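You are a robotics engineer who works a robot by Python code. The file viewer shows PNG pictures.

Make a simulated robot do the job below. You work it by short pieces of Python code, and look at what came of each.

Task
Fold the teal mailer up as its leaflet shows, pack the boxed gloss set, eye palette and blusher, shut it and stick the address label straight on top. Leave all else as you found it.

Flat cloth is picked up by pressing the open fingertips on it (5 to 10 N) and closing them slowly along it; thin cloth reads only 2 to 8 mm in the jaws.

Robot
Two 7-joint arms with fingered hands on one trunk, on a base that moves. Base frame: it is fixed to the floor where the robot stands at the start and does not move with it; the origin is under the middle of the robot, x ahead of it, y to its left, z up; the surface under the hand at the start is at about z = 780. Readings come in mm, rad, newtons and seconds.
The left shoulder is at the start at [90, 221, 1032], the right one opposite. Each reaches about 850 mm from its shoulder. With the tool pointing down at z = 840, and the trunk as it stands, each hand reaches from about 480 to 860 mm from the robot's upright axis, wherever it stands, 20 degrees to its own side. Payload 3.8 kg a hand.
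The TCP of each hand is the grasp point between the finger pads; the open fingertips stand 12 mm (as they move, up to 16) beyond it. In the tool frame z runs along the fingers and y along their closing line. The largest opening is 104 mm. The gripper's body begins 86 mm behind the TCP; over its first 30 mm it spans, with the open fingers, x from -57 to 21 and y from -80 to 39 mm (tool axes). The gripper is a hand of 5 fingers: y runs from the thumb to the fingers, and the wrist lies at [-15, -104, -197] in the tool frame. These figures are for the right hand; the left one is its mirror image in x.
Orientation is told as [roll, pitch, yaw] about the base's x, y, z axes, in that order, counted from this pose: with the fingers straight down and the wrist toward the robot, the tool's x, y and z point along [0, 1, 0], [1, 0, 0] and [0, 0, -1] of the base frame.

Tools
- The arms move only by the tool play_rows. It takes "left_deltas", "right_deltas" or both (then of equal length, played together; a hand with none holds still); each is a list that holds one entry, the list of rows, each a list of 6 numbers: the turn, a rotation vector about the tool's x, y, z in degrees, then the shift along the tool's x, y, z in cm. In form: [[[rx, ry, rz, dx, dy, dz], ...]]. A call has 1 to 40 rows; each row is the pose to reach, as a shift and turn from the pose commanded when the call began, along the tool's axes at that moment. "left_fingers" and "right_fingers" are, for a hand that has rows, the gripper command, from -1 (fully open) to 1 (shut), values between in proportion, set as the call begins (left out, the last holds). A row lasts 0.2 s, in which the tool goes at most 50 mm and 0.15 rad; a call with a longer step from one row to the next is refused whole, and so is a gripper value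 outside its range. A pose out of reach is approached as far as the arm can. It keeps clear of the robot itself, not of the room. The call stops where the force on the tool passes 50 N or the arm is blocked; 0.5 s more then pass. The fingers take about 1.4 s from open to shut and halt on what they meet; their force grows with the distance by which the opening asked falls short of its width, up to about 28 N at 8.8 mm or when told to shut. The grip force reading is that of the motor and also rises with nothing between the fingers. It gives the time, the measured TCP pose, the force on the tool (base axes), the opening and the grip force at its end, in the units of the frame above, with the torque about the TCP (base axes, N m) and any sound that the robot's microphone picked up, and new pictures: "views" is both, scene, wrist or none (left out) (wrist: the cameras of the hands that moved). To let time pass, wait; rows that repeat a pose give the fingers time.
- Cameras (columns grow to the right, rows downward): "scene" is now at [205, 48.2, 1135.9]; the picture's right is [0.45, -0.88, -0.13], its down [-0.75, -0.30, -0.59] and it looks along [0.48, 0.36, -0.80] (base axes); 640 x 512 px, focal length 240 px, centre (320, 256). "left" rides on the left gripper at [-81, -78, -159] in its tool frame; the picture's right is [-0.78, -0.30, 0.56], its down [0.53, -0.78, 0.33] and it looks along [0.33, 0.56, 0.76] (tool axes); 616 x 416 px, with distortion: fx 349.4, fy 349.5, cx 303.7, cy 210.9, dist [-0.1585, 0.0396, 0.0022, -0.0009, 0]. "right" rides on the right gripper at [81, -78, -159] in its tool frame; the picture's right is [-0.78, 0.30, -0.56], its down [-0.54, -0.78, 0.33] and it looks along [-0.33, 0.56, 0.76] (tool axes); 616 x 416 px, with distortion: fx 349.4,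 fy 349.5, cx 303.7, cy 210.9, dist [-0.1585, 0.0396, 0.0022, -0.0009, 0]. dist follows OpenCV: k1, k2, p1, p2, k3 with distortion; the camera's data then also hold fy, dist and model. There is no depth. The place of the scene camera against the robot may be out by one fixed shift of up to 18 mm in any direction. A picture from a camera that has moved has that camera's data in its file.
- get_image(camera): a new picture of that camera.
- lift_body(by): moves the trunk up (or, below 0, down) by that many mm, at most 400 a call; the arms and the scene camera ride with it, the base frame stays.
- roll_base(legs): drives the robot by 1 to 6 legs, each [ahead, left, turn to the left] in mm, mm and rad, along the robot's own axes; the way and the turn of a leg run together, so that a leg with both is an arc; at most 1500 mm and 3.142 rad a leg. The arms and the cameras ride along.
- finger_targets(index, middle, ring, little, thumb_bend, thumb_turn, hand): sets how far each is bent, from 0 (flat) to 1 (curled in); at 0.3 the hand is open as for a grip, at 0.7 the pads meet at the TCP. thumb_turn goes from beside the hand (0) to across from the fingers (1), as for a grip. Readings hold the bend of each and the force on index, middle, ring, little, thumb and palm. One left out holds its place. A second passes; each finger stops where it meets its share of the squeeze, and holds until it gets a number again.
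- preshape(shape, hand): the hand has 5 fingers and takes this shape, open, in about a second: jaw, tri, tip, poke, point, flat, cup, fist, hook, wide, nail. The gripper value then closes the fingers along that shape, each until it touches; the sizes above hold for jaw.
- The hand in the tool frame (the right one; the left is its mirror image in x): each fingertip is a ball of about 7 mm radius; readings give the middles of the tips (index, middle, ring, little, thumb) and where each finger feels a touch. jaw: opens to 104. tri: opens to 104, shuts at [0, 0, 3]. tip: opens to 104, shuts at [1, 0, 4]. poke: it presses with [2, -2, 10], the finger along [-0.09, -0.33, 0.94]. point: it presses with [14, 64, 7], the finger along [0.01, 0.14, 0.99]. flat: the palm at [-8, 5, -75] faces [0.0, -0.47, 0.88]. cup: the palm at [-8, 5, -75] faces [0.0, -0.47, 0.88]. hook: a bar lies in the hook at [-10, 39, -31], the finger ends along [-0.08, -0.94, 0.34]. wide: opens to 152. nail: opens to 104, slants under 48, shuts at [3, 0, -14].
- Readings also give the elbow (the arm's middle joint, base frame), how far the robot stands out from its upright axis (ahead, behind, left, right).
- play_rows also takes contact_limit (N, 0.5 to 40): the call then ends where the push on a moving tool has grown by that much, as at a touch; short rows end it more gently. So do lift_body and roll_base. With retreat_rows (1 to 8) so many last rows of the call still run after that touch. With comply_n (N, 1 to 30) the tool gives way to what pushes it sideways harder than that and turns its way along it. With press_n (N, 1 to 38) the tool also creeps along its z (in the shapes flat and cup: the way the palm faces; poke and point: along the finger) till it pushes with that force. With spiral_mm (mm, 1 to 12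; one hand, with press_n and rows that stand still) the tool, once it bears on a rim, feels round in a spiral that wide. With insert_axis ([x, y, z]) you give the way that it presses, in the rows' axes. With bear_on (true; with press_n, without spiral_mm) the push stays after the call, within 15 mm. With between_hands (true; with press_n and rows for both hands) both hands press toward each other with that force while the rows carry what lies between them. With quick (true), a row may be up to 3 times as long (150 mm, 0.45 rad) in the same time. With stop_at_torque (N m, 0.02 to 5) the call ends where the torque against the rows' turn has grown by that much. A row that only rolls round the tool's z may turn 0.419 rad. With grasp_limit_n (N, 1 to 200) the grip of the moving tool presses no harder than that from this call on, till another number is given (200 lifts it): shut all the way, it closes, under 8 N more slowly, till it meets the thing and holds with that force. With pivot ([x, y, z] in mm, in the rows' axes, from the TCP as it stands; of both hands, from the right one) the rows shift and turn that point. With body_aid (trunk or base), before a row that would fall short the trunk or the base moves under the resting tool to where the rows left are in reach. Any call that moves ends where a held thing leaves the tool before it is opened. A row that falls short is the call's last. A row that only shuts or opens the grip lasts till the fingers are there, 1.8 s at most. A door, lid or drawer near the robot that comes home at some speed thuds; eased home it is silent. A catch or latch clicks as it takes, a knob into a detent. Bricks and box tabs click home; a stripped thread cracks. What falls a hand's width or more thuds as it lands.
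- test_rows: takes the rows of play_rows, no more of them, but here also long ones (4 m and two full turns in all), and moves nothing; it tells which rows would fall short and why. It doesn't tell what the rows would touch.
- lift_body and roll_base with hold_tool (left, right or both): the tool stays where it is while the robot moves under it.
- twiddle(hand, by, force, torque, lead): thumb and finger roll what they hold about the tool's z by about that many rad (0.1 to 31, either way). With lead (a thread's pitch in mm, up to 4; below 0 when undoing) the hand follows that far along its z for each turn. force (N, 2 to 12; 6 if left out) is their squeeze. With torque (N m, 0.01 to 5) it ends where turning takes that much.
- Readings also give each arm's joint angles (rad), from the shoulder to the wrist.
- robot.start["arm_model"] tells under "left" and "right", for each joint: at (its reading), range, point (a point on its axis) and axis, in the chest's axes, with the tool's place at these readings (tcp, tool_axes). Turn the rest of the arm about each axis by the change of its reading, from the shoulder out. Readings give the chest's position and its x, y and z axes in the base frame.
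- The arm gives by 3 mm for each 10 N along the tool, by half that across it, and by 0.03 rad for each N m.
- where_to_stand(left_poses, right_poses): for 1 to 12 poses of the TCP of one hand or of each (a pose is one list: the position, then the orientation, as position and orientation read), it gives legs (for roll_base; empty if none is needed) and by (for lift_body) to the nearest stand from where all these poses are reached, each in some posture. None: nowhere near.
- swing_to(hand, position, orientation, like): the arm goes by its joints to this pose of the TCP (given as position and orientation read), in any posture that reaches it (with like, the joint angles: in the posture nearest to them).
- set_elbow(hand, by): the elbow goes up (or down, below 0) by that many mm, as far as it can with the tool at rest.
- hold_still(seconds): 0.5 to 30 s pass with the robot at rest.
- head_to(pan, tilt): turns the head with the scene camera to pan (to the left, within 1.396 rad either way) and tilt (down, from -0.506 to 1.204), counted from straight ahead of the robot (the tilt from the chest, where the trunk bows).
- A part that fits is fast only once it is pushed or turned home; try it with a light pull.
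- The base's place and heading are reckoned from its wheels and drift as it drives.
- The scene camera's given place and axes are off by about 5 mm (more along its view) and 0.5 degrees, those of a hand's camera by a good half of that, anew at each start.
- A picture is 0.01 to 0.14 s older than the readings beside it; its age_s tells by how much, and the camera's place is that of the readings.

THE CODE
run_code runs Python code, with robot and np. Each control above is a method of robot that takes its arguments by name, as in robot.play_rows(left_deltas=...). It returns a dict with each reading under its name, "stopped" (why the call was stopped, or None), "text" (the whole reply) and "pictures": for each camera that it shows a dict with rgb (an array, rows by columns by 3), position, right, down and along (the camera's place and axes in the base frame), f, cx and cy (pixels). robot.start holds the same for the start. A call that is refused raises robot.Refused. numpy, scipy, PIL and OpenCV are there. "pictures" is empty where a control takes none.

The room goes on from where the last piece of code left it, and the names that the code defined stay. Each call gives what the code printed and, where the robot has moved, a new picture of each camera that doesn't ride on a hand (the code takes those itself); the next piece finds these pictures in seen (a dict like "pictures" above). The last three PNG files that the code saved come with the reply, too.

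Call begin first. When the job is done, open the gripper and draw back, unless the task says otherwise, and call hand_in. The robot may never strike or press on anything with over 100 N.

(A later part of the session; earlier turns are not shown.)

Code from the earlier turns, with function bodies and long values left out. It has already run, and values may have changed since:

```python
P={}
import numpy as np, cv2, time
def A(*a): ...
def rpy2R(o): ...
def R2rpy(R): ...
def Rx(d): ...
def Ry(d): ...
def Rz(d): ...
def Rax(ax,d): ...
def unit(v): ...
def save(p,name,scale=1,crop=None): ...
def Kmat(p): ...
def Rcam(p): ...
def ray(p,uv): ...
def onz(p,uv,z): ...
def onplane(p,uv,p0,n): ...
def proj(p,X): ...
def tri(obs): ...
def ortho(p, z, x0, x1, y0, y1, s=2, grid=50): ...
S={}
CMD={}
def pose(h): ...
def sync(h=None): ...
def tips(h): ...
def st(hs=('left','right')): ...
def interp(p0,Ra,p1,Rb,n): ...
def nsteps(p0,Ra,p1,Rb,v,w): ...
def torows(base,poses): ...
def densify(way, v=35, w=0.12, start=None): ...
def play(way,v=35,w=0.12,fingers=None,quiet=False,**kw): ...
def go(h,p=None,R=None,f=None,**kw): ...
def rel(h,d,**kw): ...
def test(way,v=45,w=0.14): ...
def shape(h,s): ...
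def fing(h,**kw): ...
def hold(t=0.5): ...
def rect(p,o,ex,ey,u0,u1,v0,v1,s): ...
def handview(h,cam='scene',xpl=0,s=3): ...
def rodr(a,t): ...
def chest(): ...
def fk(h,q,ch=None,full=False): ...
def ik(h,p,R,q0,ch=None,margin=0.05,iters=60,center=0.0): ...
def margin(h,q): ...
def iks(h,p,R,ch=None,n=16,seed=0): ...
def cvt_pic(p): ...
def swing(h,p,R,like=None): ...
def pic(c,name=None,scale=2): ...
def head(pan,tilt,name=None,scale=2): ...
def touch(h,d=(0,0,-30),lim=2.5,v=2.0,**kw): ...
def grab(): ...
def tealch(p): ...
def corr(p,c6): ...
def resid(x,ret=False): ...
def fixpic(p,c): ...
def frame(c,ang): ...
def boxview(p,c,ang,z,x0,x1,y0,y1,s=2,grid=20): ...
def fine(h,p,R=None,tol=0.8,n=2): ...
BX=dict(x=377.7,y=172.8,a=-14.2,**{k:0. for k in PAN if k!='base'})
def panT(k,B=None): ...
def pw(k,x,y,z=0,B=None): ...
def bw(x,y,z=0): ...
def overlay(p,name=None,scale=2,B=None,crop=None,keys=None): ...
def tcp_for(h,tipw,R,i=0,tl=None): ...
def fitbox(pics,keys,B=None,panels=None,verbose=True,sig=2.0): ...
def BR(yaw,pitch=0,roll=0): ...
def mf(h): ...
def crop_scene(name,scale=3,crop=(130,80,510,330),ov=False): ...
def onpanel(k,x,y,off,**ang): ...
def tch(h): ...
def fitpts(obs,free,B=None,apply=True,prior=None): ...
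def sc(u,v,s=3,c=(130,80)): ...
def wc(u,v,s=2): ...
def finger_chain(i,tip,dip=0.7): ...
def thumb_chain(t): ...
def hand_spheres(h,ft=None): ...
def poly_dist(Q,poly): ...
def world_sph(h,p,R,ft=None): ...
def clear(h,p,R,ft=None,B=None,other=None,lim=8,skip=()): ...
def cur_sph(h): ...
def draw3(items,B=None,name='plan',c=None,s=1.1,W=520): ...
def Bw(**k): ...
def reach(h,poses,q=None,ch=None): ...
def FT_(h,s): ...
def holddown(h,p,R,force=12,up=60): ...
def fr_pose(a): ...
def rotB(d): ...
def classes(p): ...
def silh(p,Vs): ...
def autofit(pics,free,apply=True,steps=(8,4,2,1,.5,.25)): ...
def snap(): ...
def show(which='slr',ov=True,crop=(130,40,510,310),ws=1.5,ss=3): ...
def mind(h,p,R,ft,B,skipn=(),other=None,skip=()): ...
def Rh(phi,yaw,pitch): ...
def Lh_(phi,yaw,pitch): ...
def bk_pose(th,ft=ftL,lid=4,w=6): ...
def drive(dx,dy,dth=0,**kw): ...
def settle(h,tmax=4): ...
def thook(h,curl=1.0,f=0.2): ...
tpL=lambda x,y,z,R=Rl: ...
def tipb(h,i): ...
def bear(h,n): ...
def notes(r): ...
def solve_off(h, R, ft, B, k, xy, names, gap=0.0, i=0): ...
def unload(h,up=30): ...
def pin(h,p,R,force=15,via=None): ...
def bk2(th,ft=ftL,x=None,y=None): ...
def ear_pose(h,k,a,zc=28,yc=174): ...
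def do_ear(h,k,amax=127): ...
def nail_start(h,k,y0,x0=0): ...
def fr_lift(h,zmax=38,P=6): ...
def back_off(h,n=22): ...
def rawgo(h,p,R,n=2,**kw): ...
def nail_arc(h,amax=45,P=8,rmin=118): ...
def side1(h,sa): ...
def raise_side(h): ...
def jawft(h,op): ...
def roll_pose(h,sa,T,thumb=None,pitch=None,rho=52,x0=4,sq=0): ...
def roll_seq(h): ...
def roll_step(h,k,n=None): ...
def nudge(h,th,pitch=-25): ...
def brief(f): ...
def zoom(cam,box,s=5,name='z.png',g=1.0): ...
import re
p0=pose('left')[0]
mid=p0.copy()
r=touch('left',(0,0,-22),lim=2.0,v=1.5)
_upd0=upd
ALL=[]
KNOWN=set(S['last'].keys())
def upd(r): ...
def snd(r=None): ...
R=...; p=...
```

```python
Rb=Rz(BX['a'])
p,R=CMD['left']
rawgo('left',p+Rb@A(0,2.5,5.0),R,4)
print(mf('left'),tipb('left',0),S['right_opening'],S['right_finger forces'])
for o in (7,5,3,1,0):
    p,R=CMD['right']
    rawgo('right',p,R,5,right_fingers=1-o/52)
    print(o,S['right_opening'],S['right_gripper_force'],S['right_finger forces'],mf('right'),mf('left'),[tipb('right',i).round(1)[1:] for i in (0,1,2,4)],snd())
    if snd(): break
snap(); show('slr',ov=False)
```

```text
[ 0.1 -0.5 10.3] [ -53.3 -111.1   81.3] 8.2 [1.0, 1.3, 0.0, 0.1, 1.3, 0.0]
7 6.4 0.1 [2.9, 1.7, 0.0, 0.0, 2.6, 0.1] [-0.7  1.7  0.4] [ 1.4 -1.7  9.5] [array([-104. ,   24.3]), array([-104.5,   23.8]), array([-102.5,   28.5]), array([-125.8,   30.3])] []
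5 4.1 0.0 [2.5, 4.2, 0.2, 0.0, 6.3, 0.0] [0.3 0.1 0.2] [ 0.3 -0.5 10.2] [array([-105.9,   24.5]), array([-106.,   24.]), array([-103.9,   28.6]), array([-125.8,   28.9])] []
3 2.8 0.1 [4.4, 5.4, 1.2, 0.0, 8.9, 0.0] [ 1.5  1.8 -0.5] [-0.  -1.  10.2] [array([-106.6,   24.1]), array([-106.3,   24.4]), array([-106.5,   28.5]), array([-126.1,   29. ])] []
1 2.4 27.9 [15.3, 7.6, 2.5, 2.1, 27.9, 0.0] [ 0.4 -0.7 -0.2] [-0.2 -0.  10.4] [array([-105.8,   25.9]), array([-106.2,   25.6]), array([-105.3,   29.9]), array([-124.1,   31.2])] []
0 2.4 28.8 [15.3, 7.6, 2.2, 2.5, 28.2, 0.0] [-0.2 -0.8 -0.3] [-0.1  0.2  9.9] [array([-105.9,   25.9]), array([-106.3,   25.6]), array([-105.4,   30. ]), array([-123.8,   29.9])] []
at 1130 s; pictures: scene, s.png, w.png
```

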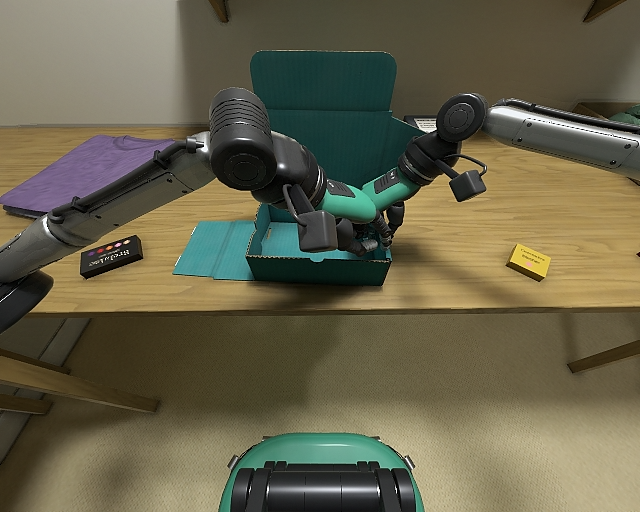

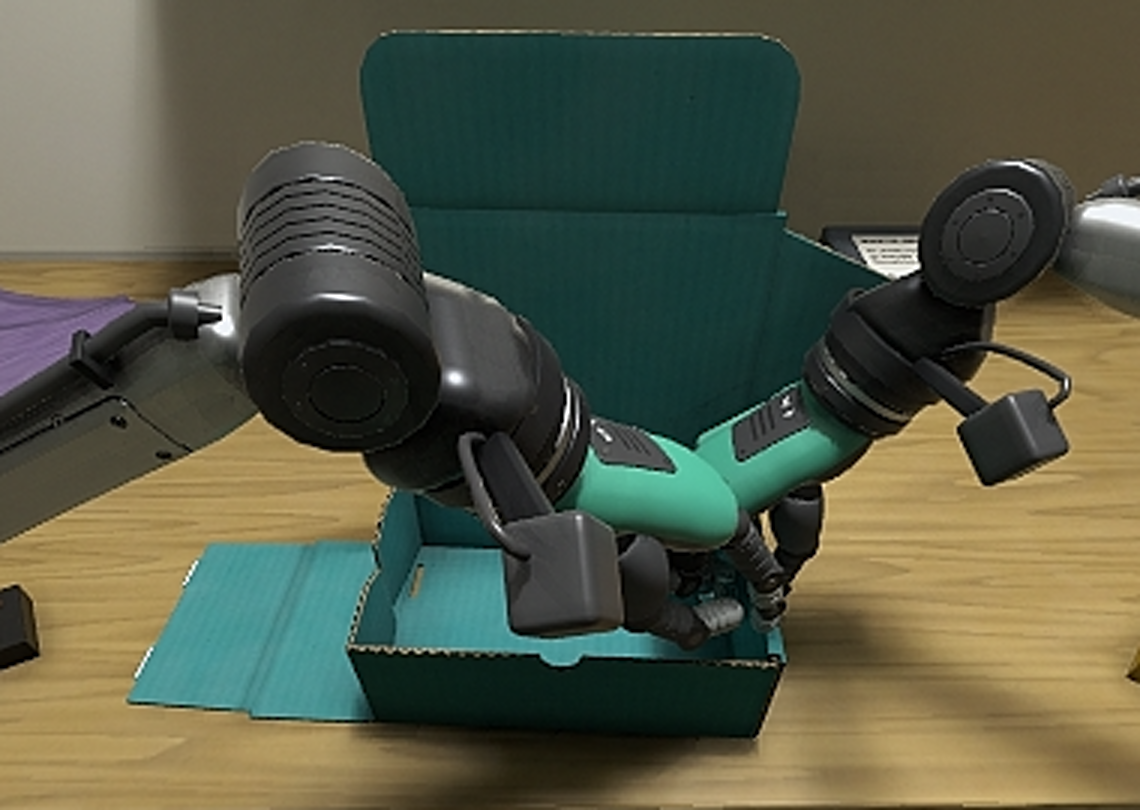

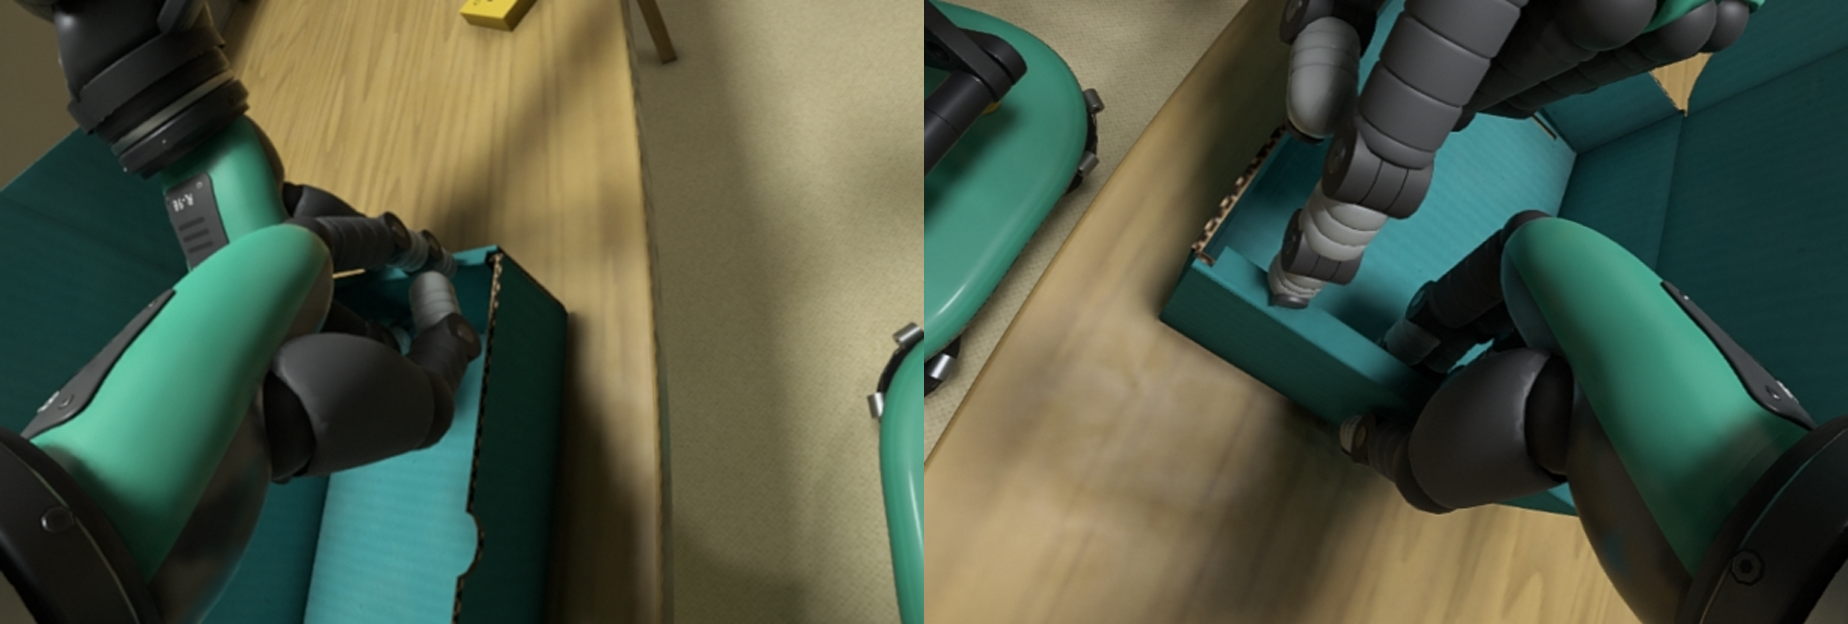

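```python
for o in (4,7,10,13,16,20,24):
    p,R=CMD['right']
    rawgo('right',p,R,5,right_fingers=1-o/52)
    print(o,S['right_opening'],S['right_finger forces'],mf('right'),mf('left'),[tipb('right',i).round(1)[1:] for i in (0,1,2,4)],snd())
snap(); show('lr',ov=False)
zoom('wr',(130,110,400,330),5,'z1.png',1.6)
```

```text
4 5.0 [3.0, 0.7, 2.4, 0.0, 5.7, 0.0] [ 0.6  0.5 -0.1] [-0.1  0.1  9.7] [array([-104.8,   25.5]), array([-104.2,   26.2]), array([-105.4,   29.9]), array([-125.3,   31.1])] []
7 8.2 [1.0, 0.5, 0.6, 0.0, 1.4, 0.0] [ 0.3  0.9 -0.4] [-0.3 -0.3  9.8] [array([-104.5,   26. ]), array([-103.1,   27.7]), array([-103.1,   30.3]), array([-125.3,   32. ])] []
10 11.9 [2.2, 1.2, 2.1, 0.0, 6.4, 0.0] [ 0.2 -0.5  0.2] [0.1 0.1 9.9] [array([-102.6,   25.9]), array([-102.9,   26.5]), array([-103.9,   29.9]), array([-125.9,   32.2])] []
13 13.3 [0.0, 0.1, 0.1, 0.0, 0.0, 0.1] [-0.  -0.1 -0.5] [-0.   0.5  9.8] [array([-101.2,   25.5]), array([-102.4,   26.1]), array([-100. ,   29.3]), array([-128.4,   31.5])] []
16 17.7 [0.0, 0.0, 0.0, 0.0, 0.0, 0.0] [-0.  -0.  -0.2] [-0.  -0.3  9.6] [array([-99.8,  25. ]), array([-99.2,  25.8]), array([-99.6,  28.7]), array([-129.4,   31.9])] []
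20 20.5 [0.1, 0.0, 0.0, 0.0, 0.0, 0.0] [ 0.  -0.1 -0.1] [ 0.1 -0.3  9.4] [array([-98.2,  24.1]), array([-97.6,  25.1]), array([-97.1,  28. ]), array([-132.1,   33.4])] []
24 24.7 [0.0, 0.0, 0.1, 0.0, 0.1, 0.0] [ 0.1  0.1 -0.3] [ 0.4 -0.6  9.9] [array([-95.9,  24.1]), array([-95.6,  25.2]), array([-95.6,  27.6]), array([-134.6,   32.4])] []
at 1147 s; pictures: scene, w.png, z1.png
```

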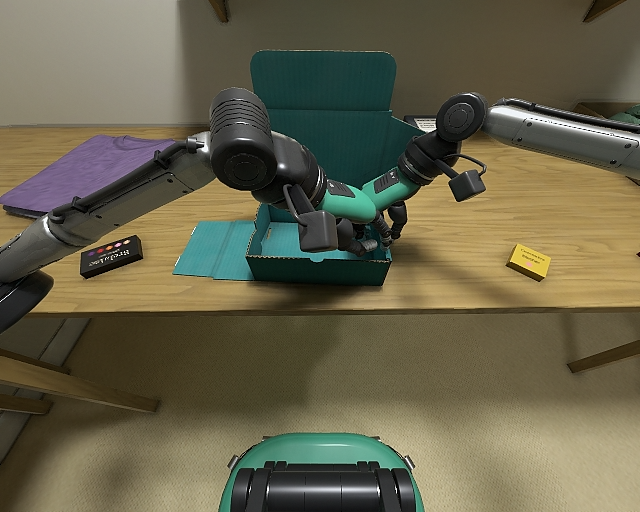

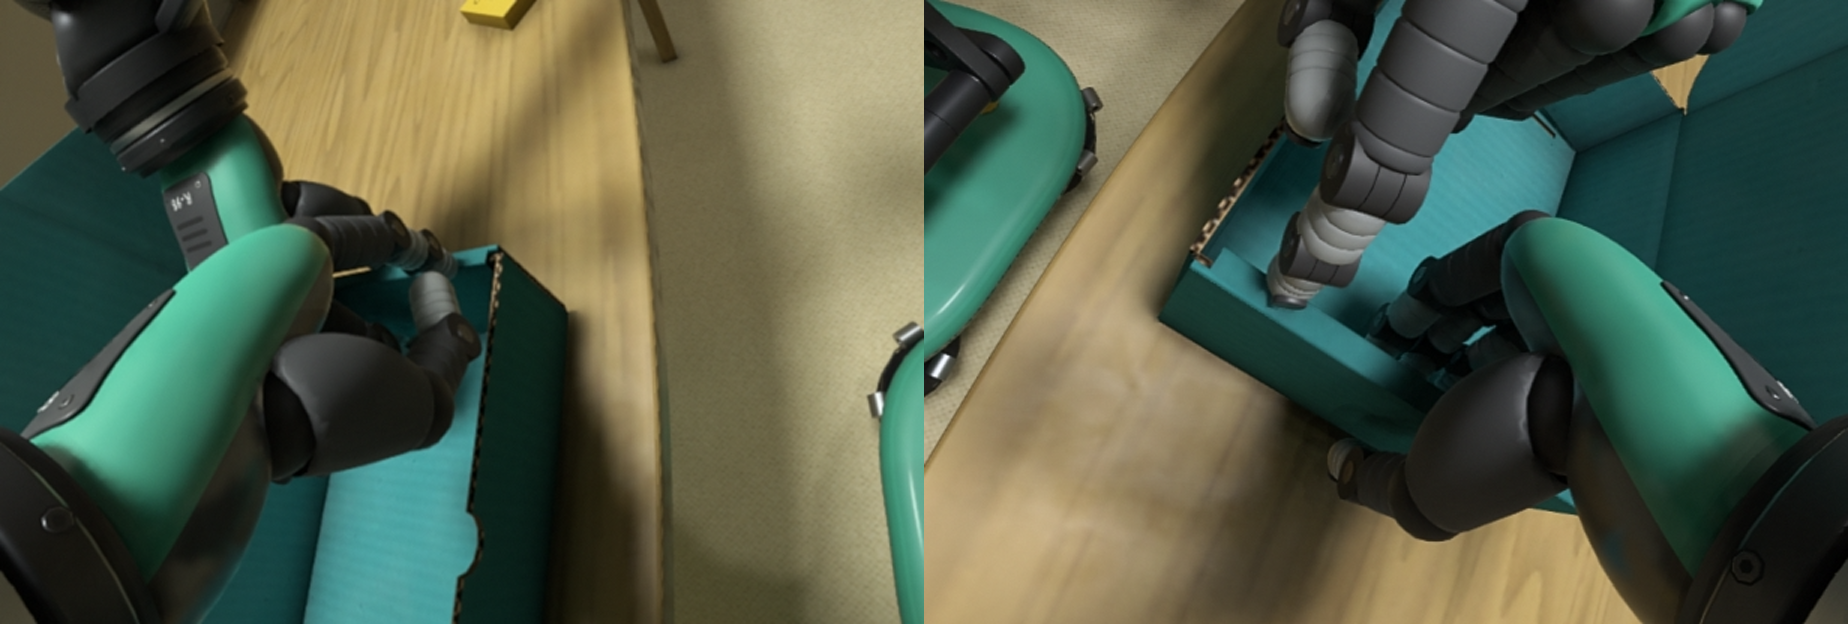

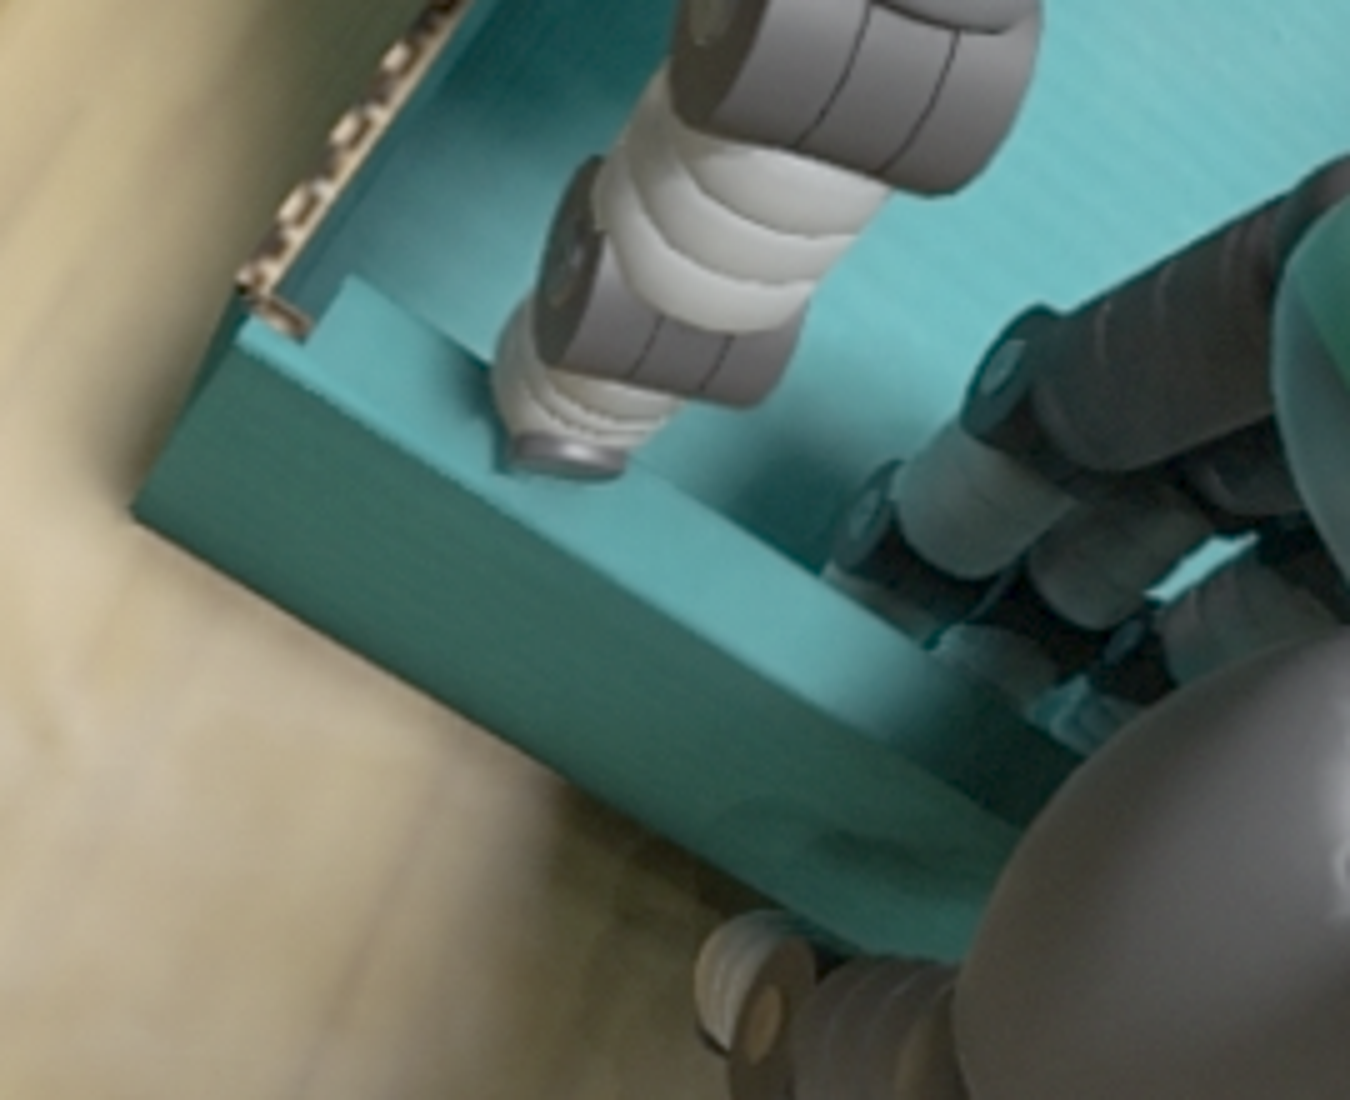

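```python
for dz in (2,2,2,2,3,6,10):
    p,R=CMD['left']
    rawgo('left',p+A(0,0,dz),R,3)
    print(dz,mf('left'),tipb('left',0),S['right_opening'],S['right_finger forces'],mf('right'),snd())
go('left',tcp_for('left',bw(-55,-40,135),BR(-70,0),0),BR(-70,0),v=25)
print(S['right_opening'],S['right_finger forces'])
snap(); show('slr',ov=False)
zoom('wl',(200,100,450,300),5,'z2.png',1.8)
```

```text
2 [-0.1 -0.8  7.5] [ -55.4 -109.5   82.4] 24.7 [0.1, 0.1, 0.0, 0.0, 0.0, 0.0] [-0.1 -0.2 -0.1] []
2 [ 0.1 -1.5  5. ] [ -55.7 -108.8   81.6] 24.7 [0.1, 0.0, 0.1, 0.0, 0.1, 0.1] [-0.   0.  -0.2] []
2 [-0.5  0.   3.7] [ -57.  -106.3   80. ] 24.7 [0.1, 0.0, 0.0, 0.0, 0.0, 0.0] [-0.1 -0.1  0.4] []
2 [0.4 0.4 0.3] [ -54.6 -106.3   80.8] 24.7 [0.1, 0.1, 0.0, 0.0, 0.0, 0.0] [ 0.1  0.3 -0. ] []
3 [0.2 0.6 0.1] [ -55.2 -108.5   83.9] 24.7 [0.0, 0.1, 0.0, 0.0, 0.1, 0.0] [-0.3 -0.1 -0.1] []
6 [ 0.1 -0.2 -0.1] [ -54.7 -109.1   89.7] 24.7 [0.0, 0.1, 0.1, 0.0, 0.1, 0.0] [ 0.2 -0.   0.1] []
10 [0.3 0.1 0. ] [ -56.1 -107.5  100.8] 24.7 [0.0, 0.1, 0.0, 0.0, 0.0, 0.0] [-0.1  0.  -0.1] []
24.7 [0.0, 0.0, 0.1, 0.0, 0.0, 0.0]
at 1162 s; pictures: scene, s.png, w.png, z2.png
```

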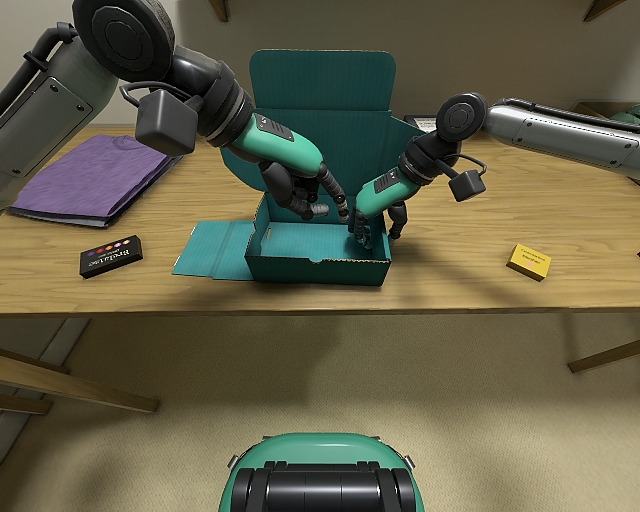

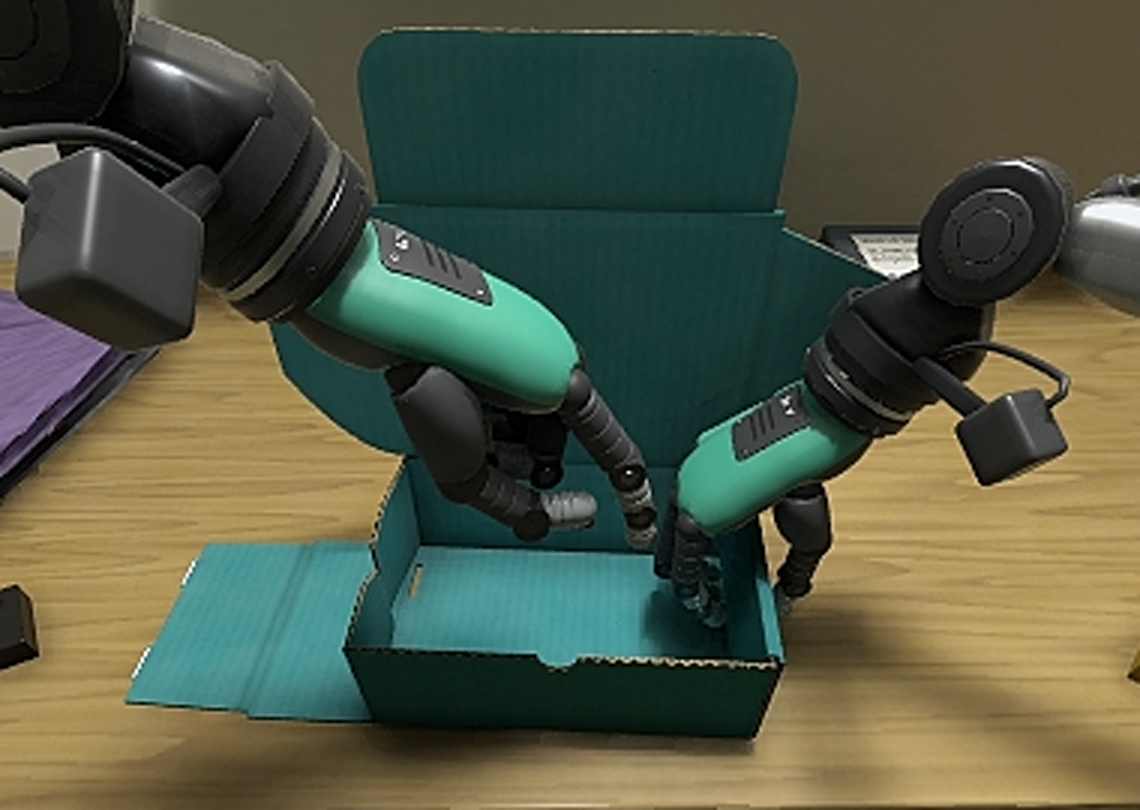

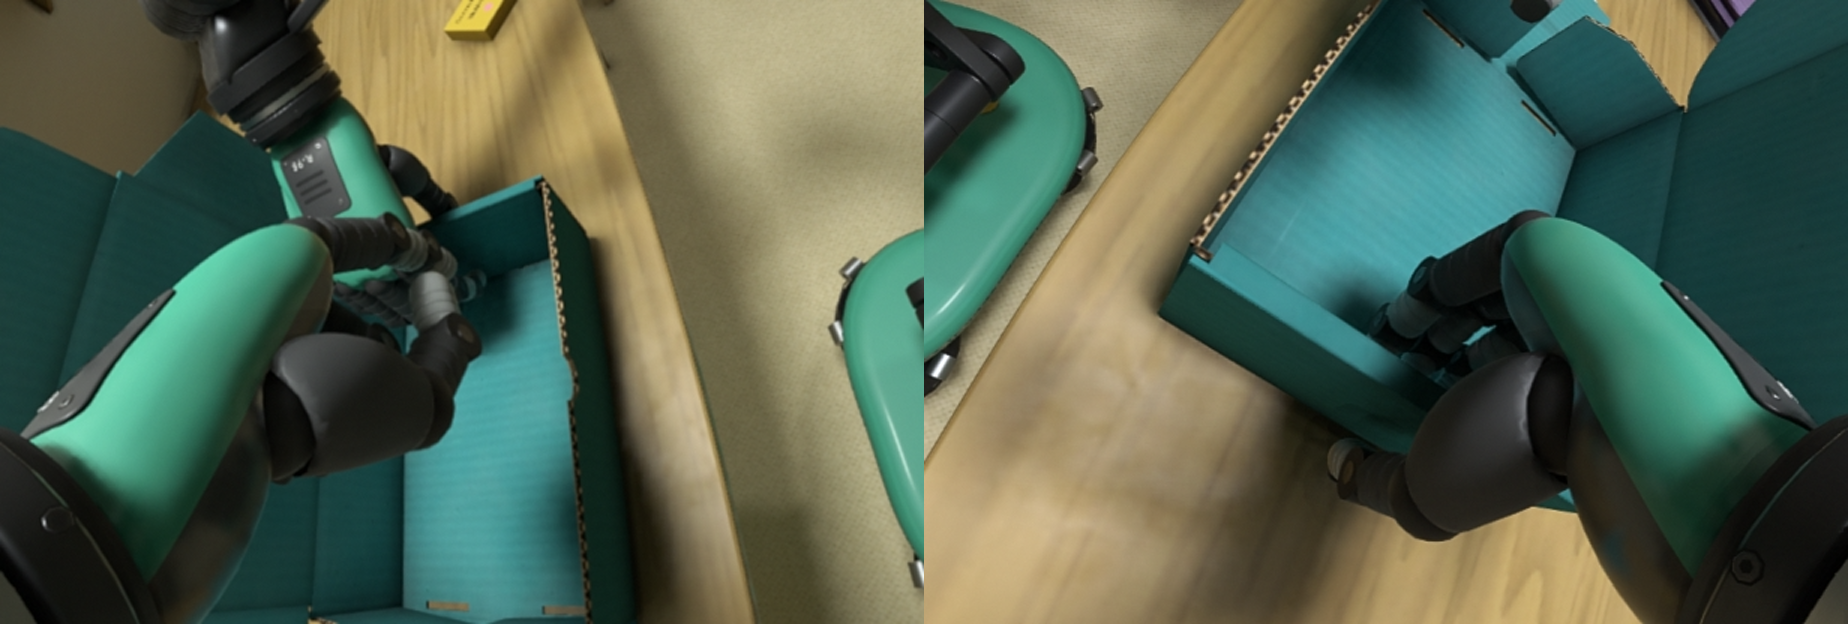

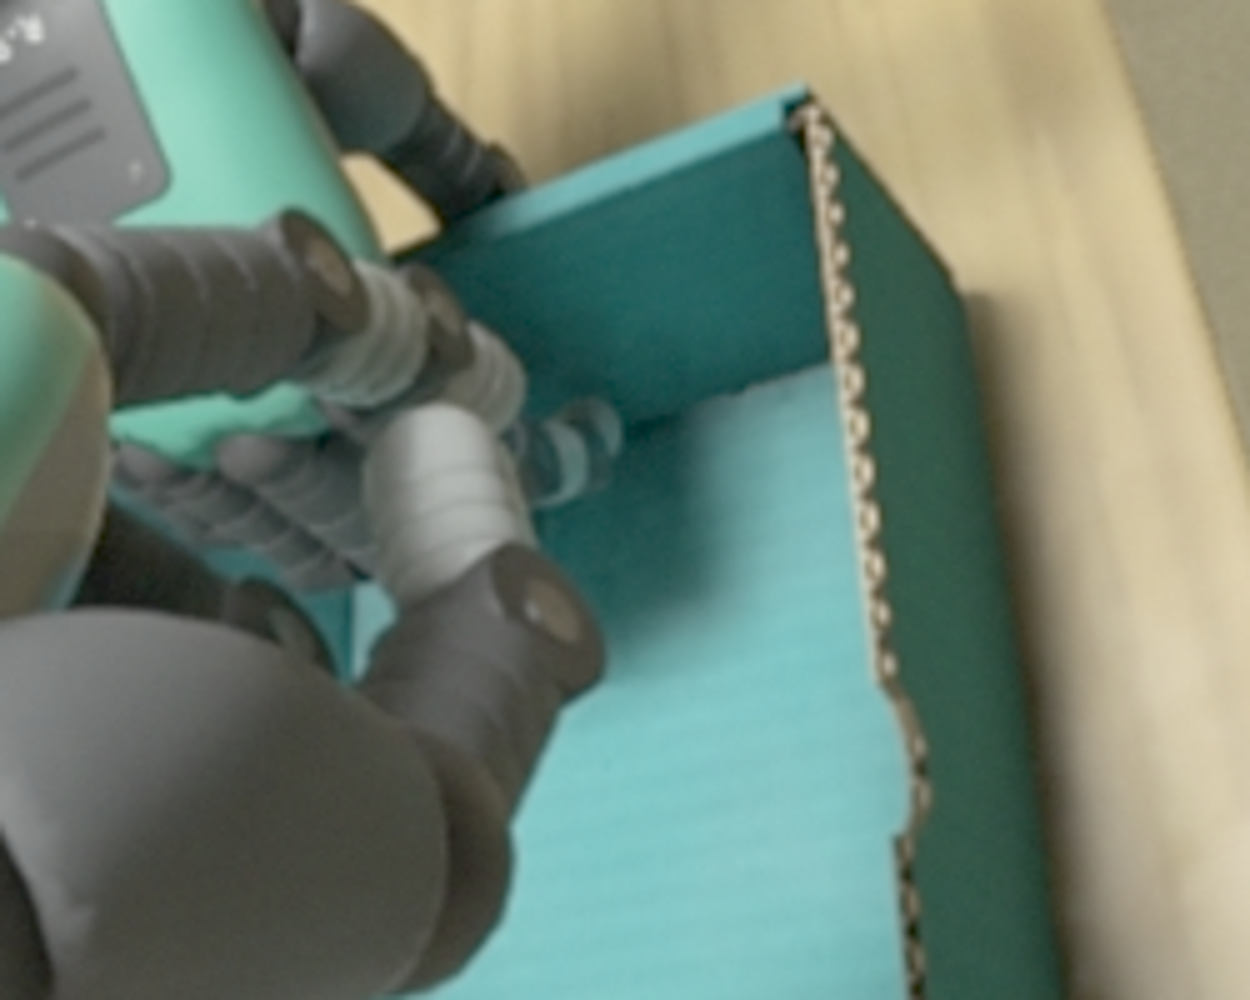

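```python
go('right',f=1-50/52); settle('right')
print(S['right_finger forces'])
# left hand back to the left a bit first
R=BR(-88,-2.5)
go('left',bw(-30,110,140),R,v=30)
rel('right',(0,0,95),v=20)
st()
snap(); show('slr',ov=False)
zoom('wl',(150,50,450,280),4,'z2.png',1.8)
```

```text
[0.0, 0.0, 0.1, 0.0, 0.0, 0.0]
L p [343.1 278.6 922.9] rpy [ -0.3  -2.4 -91.5] F [-0.7 -0.1  0. ] op 96.0 ff [0.0, 0.0, 0.1, 0.1, 0.1, 0.0] q [1.39, 0.86, -0.77, 1.85, 1.84, -1.54, -0.65] elb [147.6 584.8 963.5]
R p [362.   52.8 908.3] rpy [-0.1 11.4 86.5] F [ 0.2 -0.2  0.3] op 49.6 ff [0.1, 0.1, 0.1, 0.1, 0.0, 0.0] q [1.96, 0.83, -1.47, 1.78, 1.92, -1.36, -0.56] elb [ 159.6 -258.1 1064. ]
at 1167 s; pictures: scene, s.png, w.png, z2.png
```

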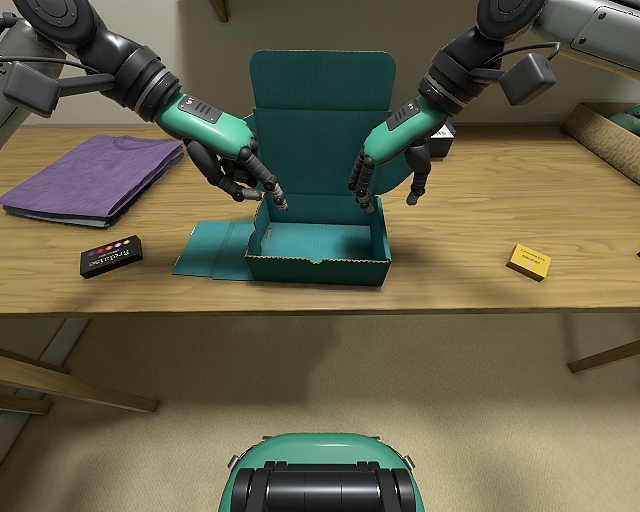

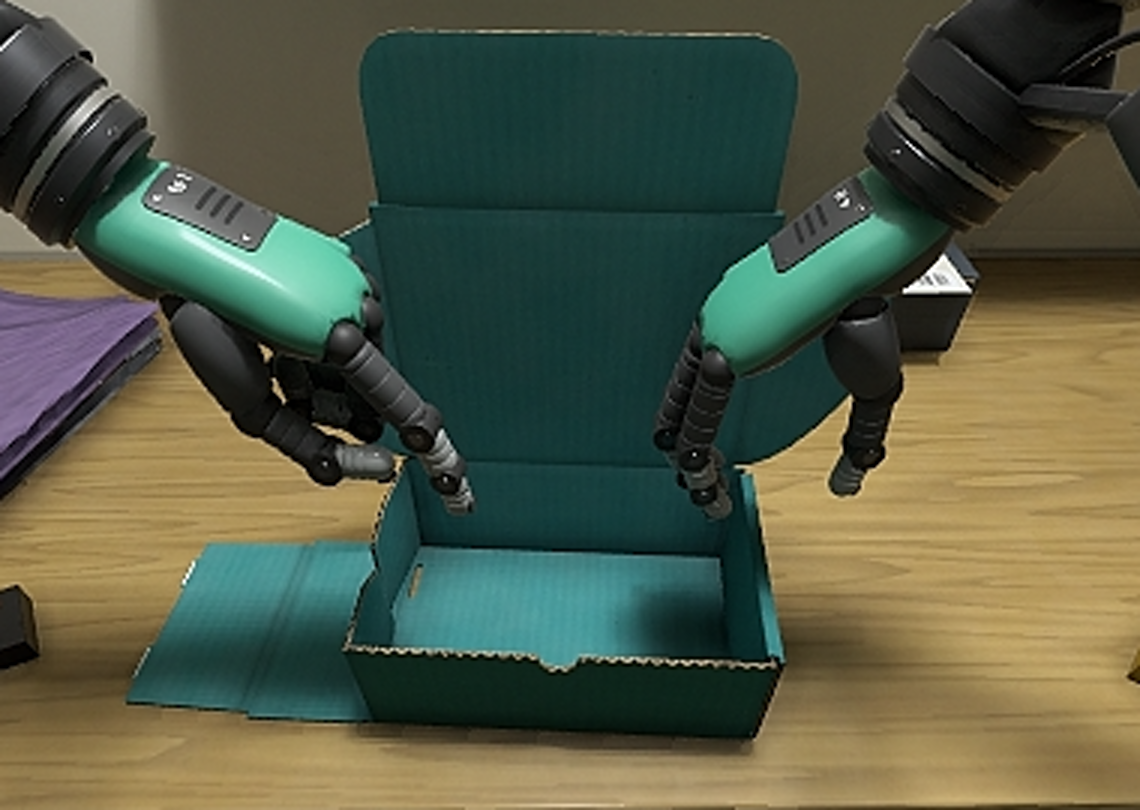

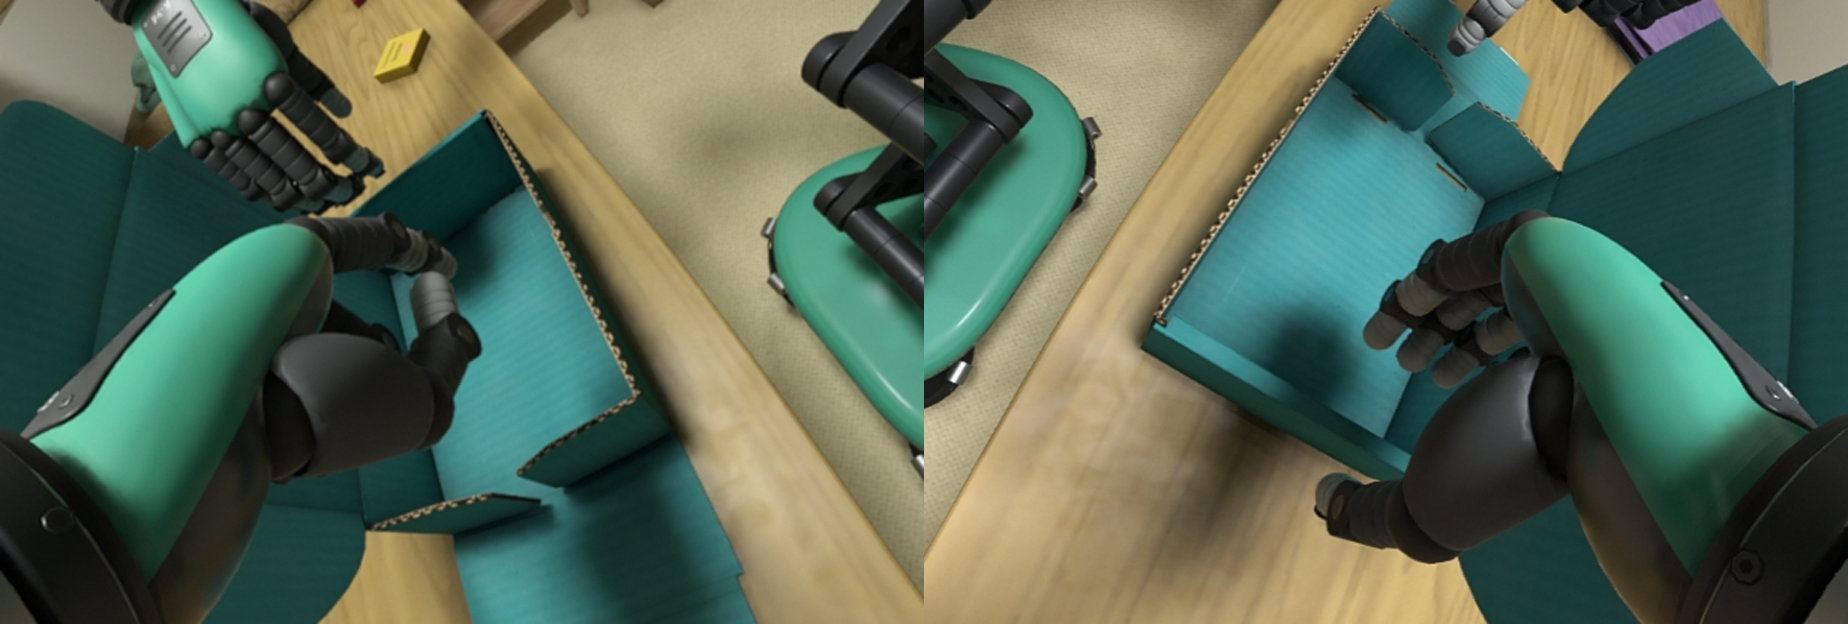

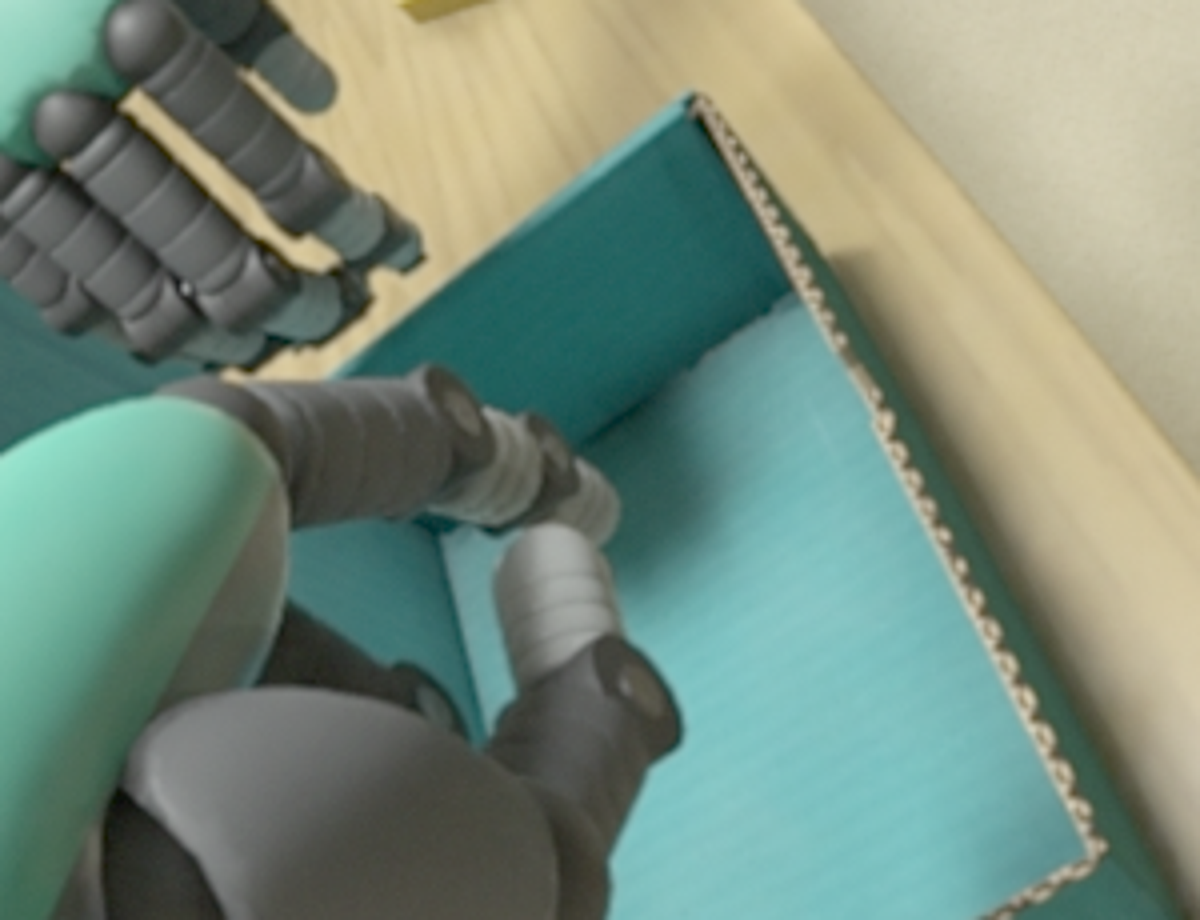

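```python
keys=set()
for t in ALL:
    for l in t.split('\n'): keys.add(l.split(':')[0])
print(keys-KNOWN)
autofit([P['s'],P['wl'],P['wr']],['x','y','a','front','back','lid','feL','beL','wL'])
print(BX)
rel('right',(0,0,25),v=20)
shape('right','poke'); settle('right')
shape('left','jaw'); go('left',f=-0.15); settle('left')
print(np.round(S['right_fingertips'],1))
R=BR(90,-10); p=tcp_for('right',bw(0,-111.5,100),R,0)
print(clear('right',p,R,ft=np.array(S['right_fingertips']),lim=30))
play({'right':[(p+A(0,0,15),R),(p,R)]},v=25); fine('right',p,R)
Rl=BR(-88,-2.5)
play({'left':[(bw(-8,30,130),Rl),(bw(-8,30,30),Rl)]},v=25)
snap(); P['wl0']=P['wl']; show('slr',ov=True)
zoom('wl',(130,30,380,230),5,'z2.png',1.8)
```

```text
{"left joints allow a turn about the tool's z of", "right joints allow a turn about the tool's z of"}
fit {'x': 367.8, 'y': 166.5, 'a': -3.3, 'front': 105.0, 'back': 85.0, 'lid': 2.0, 'feL': 88.0, 'beL': 88.5, 'wL': 17.8} gain 3480
{'x': 367.75, 'y': 166.5, 'a': -3.337500000000001, 'front': 105, 'back': 85, 'lid': 2, 'flap': 1.0, 'feL': 88, 'beL': 88.5, 'wL': 17.75, 'sL': 0.0, 'tL': 0.0, 'iL': 0.0, 'feR': 90, 'beR': 90, 'wR': 0.5, 'sR': 90, 'tR': 90, 'iR': 90}
[[  1.9  -0.2   3. ]
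 [ -9.   -3.1 -47.7]
 [-24.7  -7.8 -54.9]
 [-37.   -8.7 -61.7]
 [  5.5  -3.  -40.6]]
idx3/tR:15 idx3/iR:16 idx3/sR:17 idx2/tR:29 idx3/beR:30
at 1178 s; pictures: scene, s.png, w.png, z2.png
```

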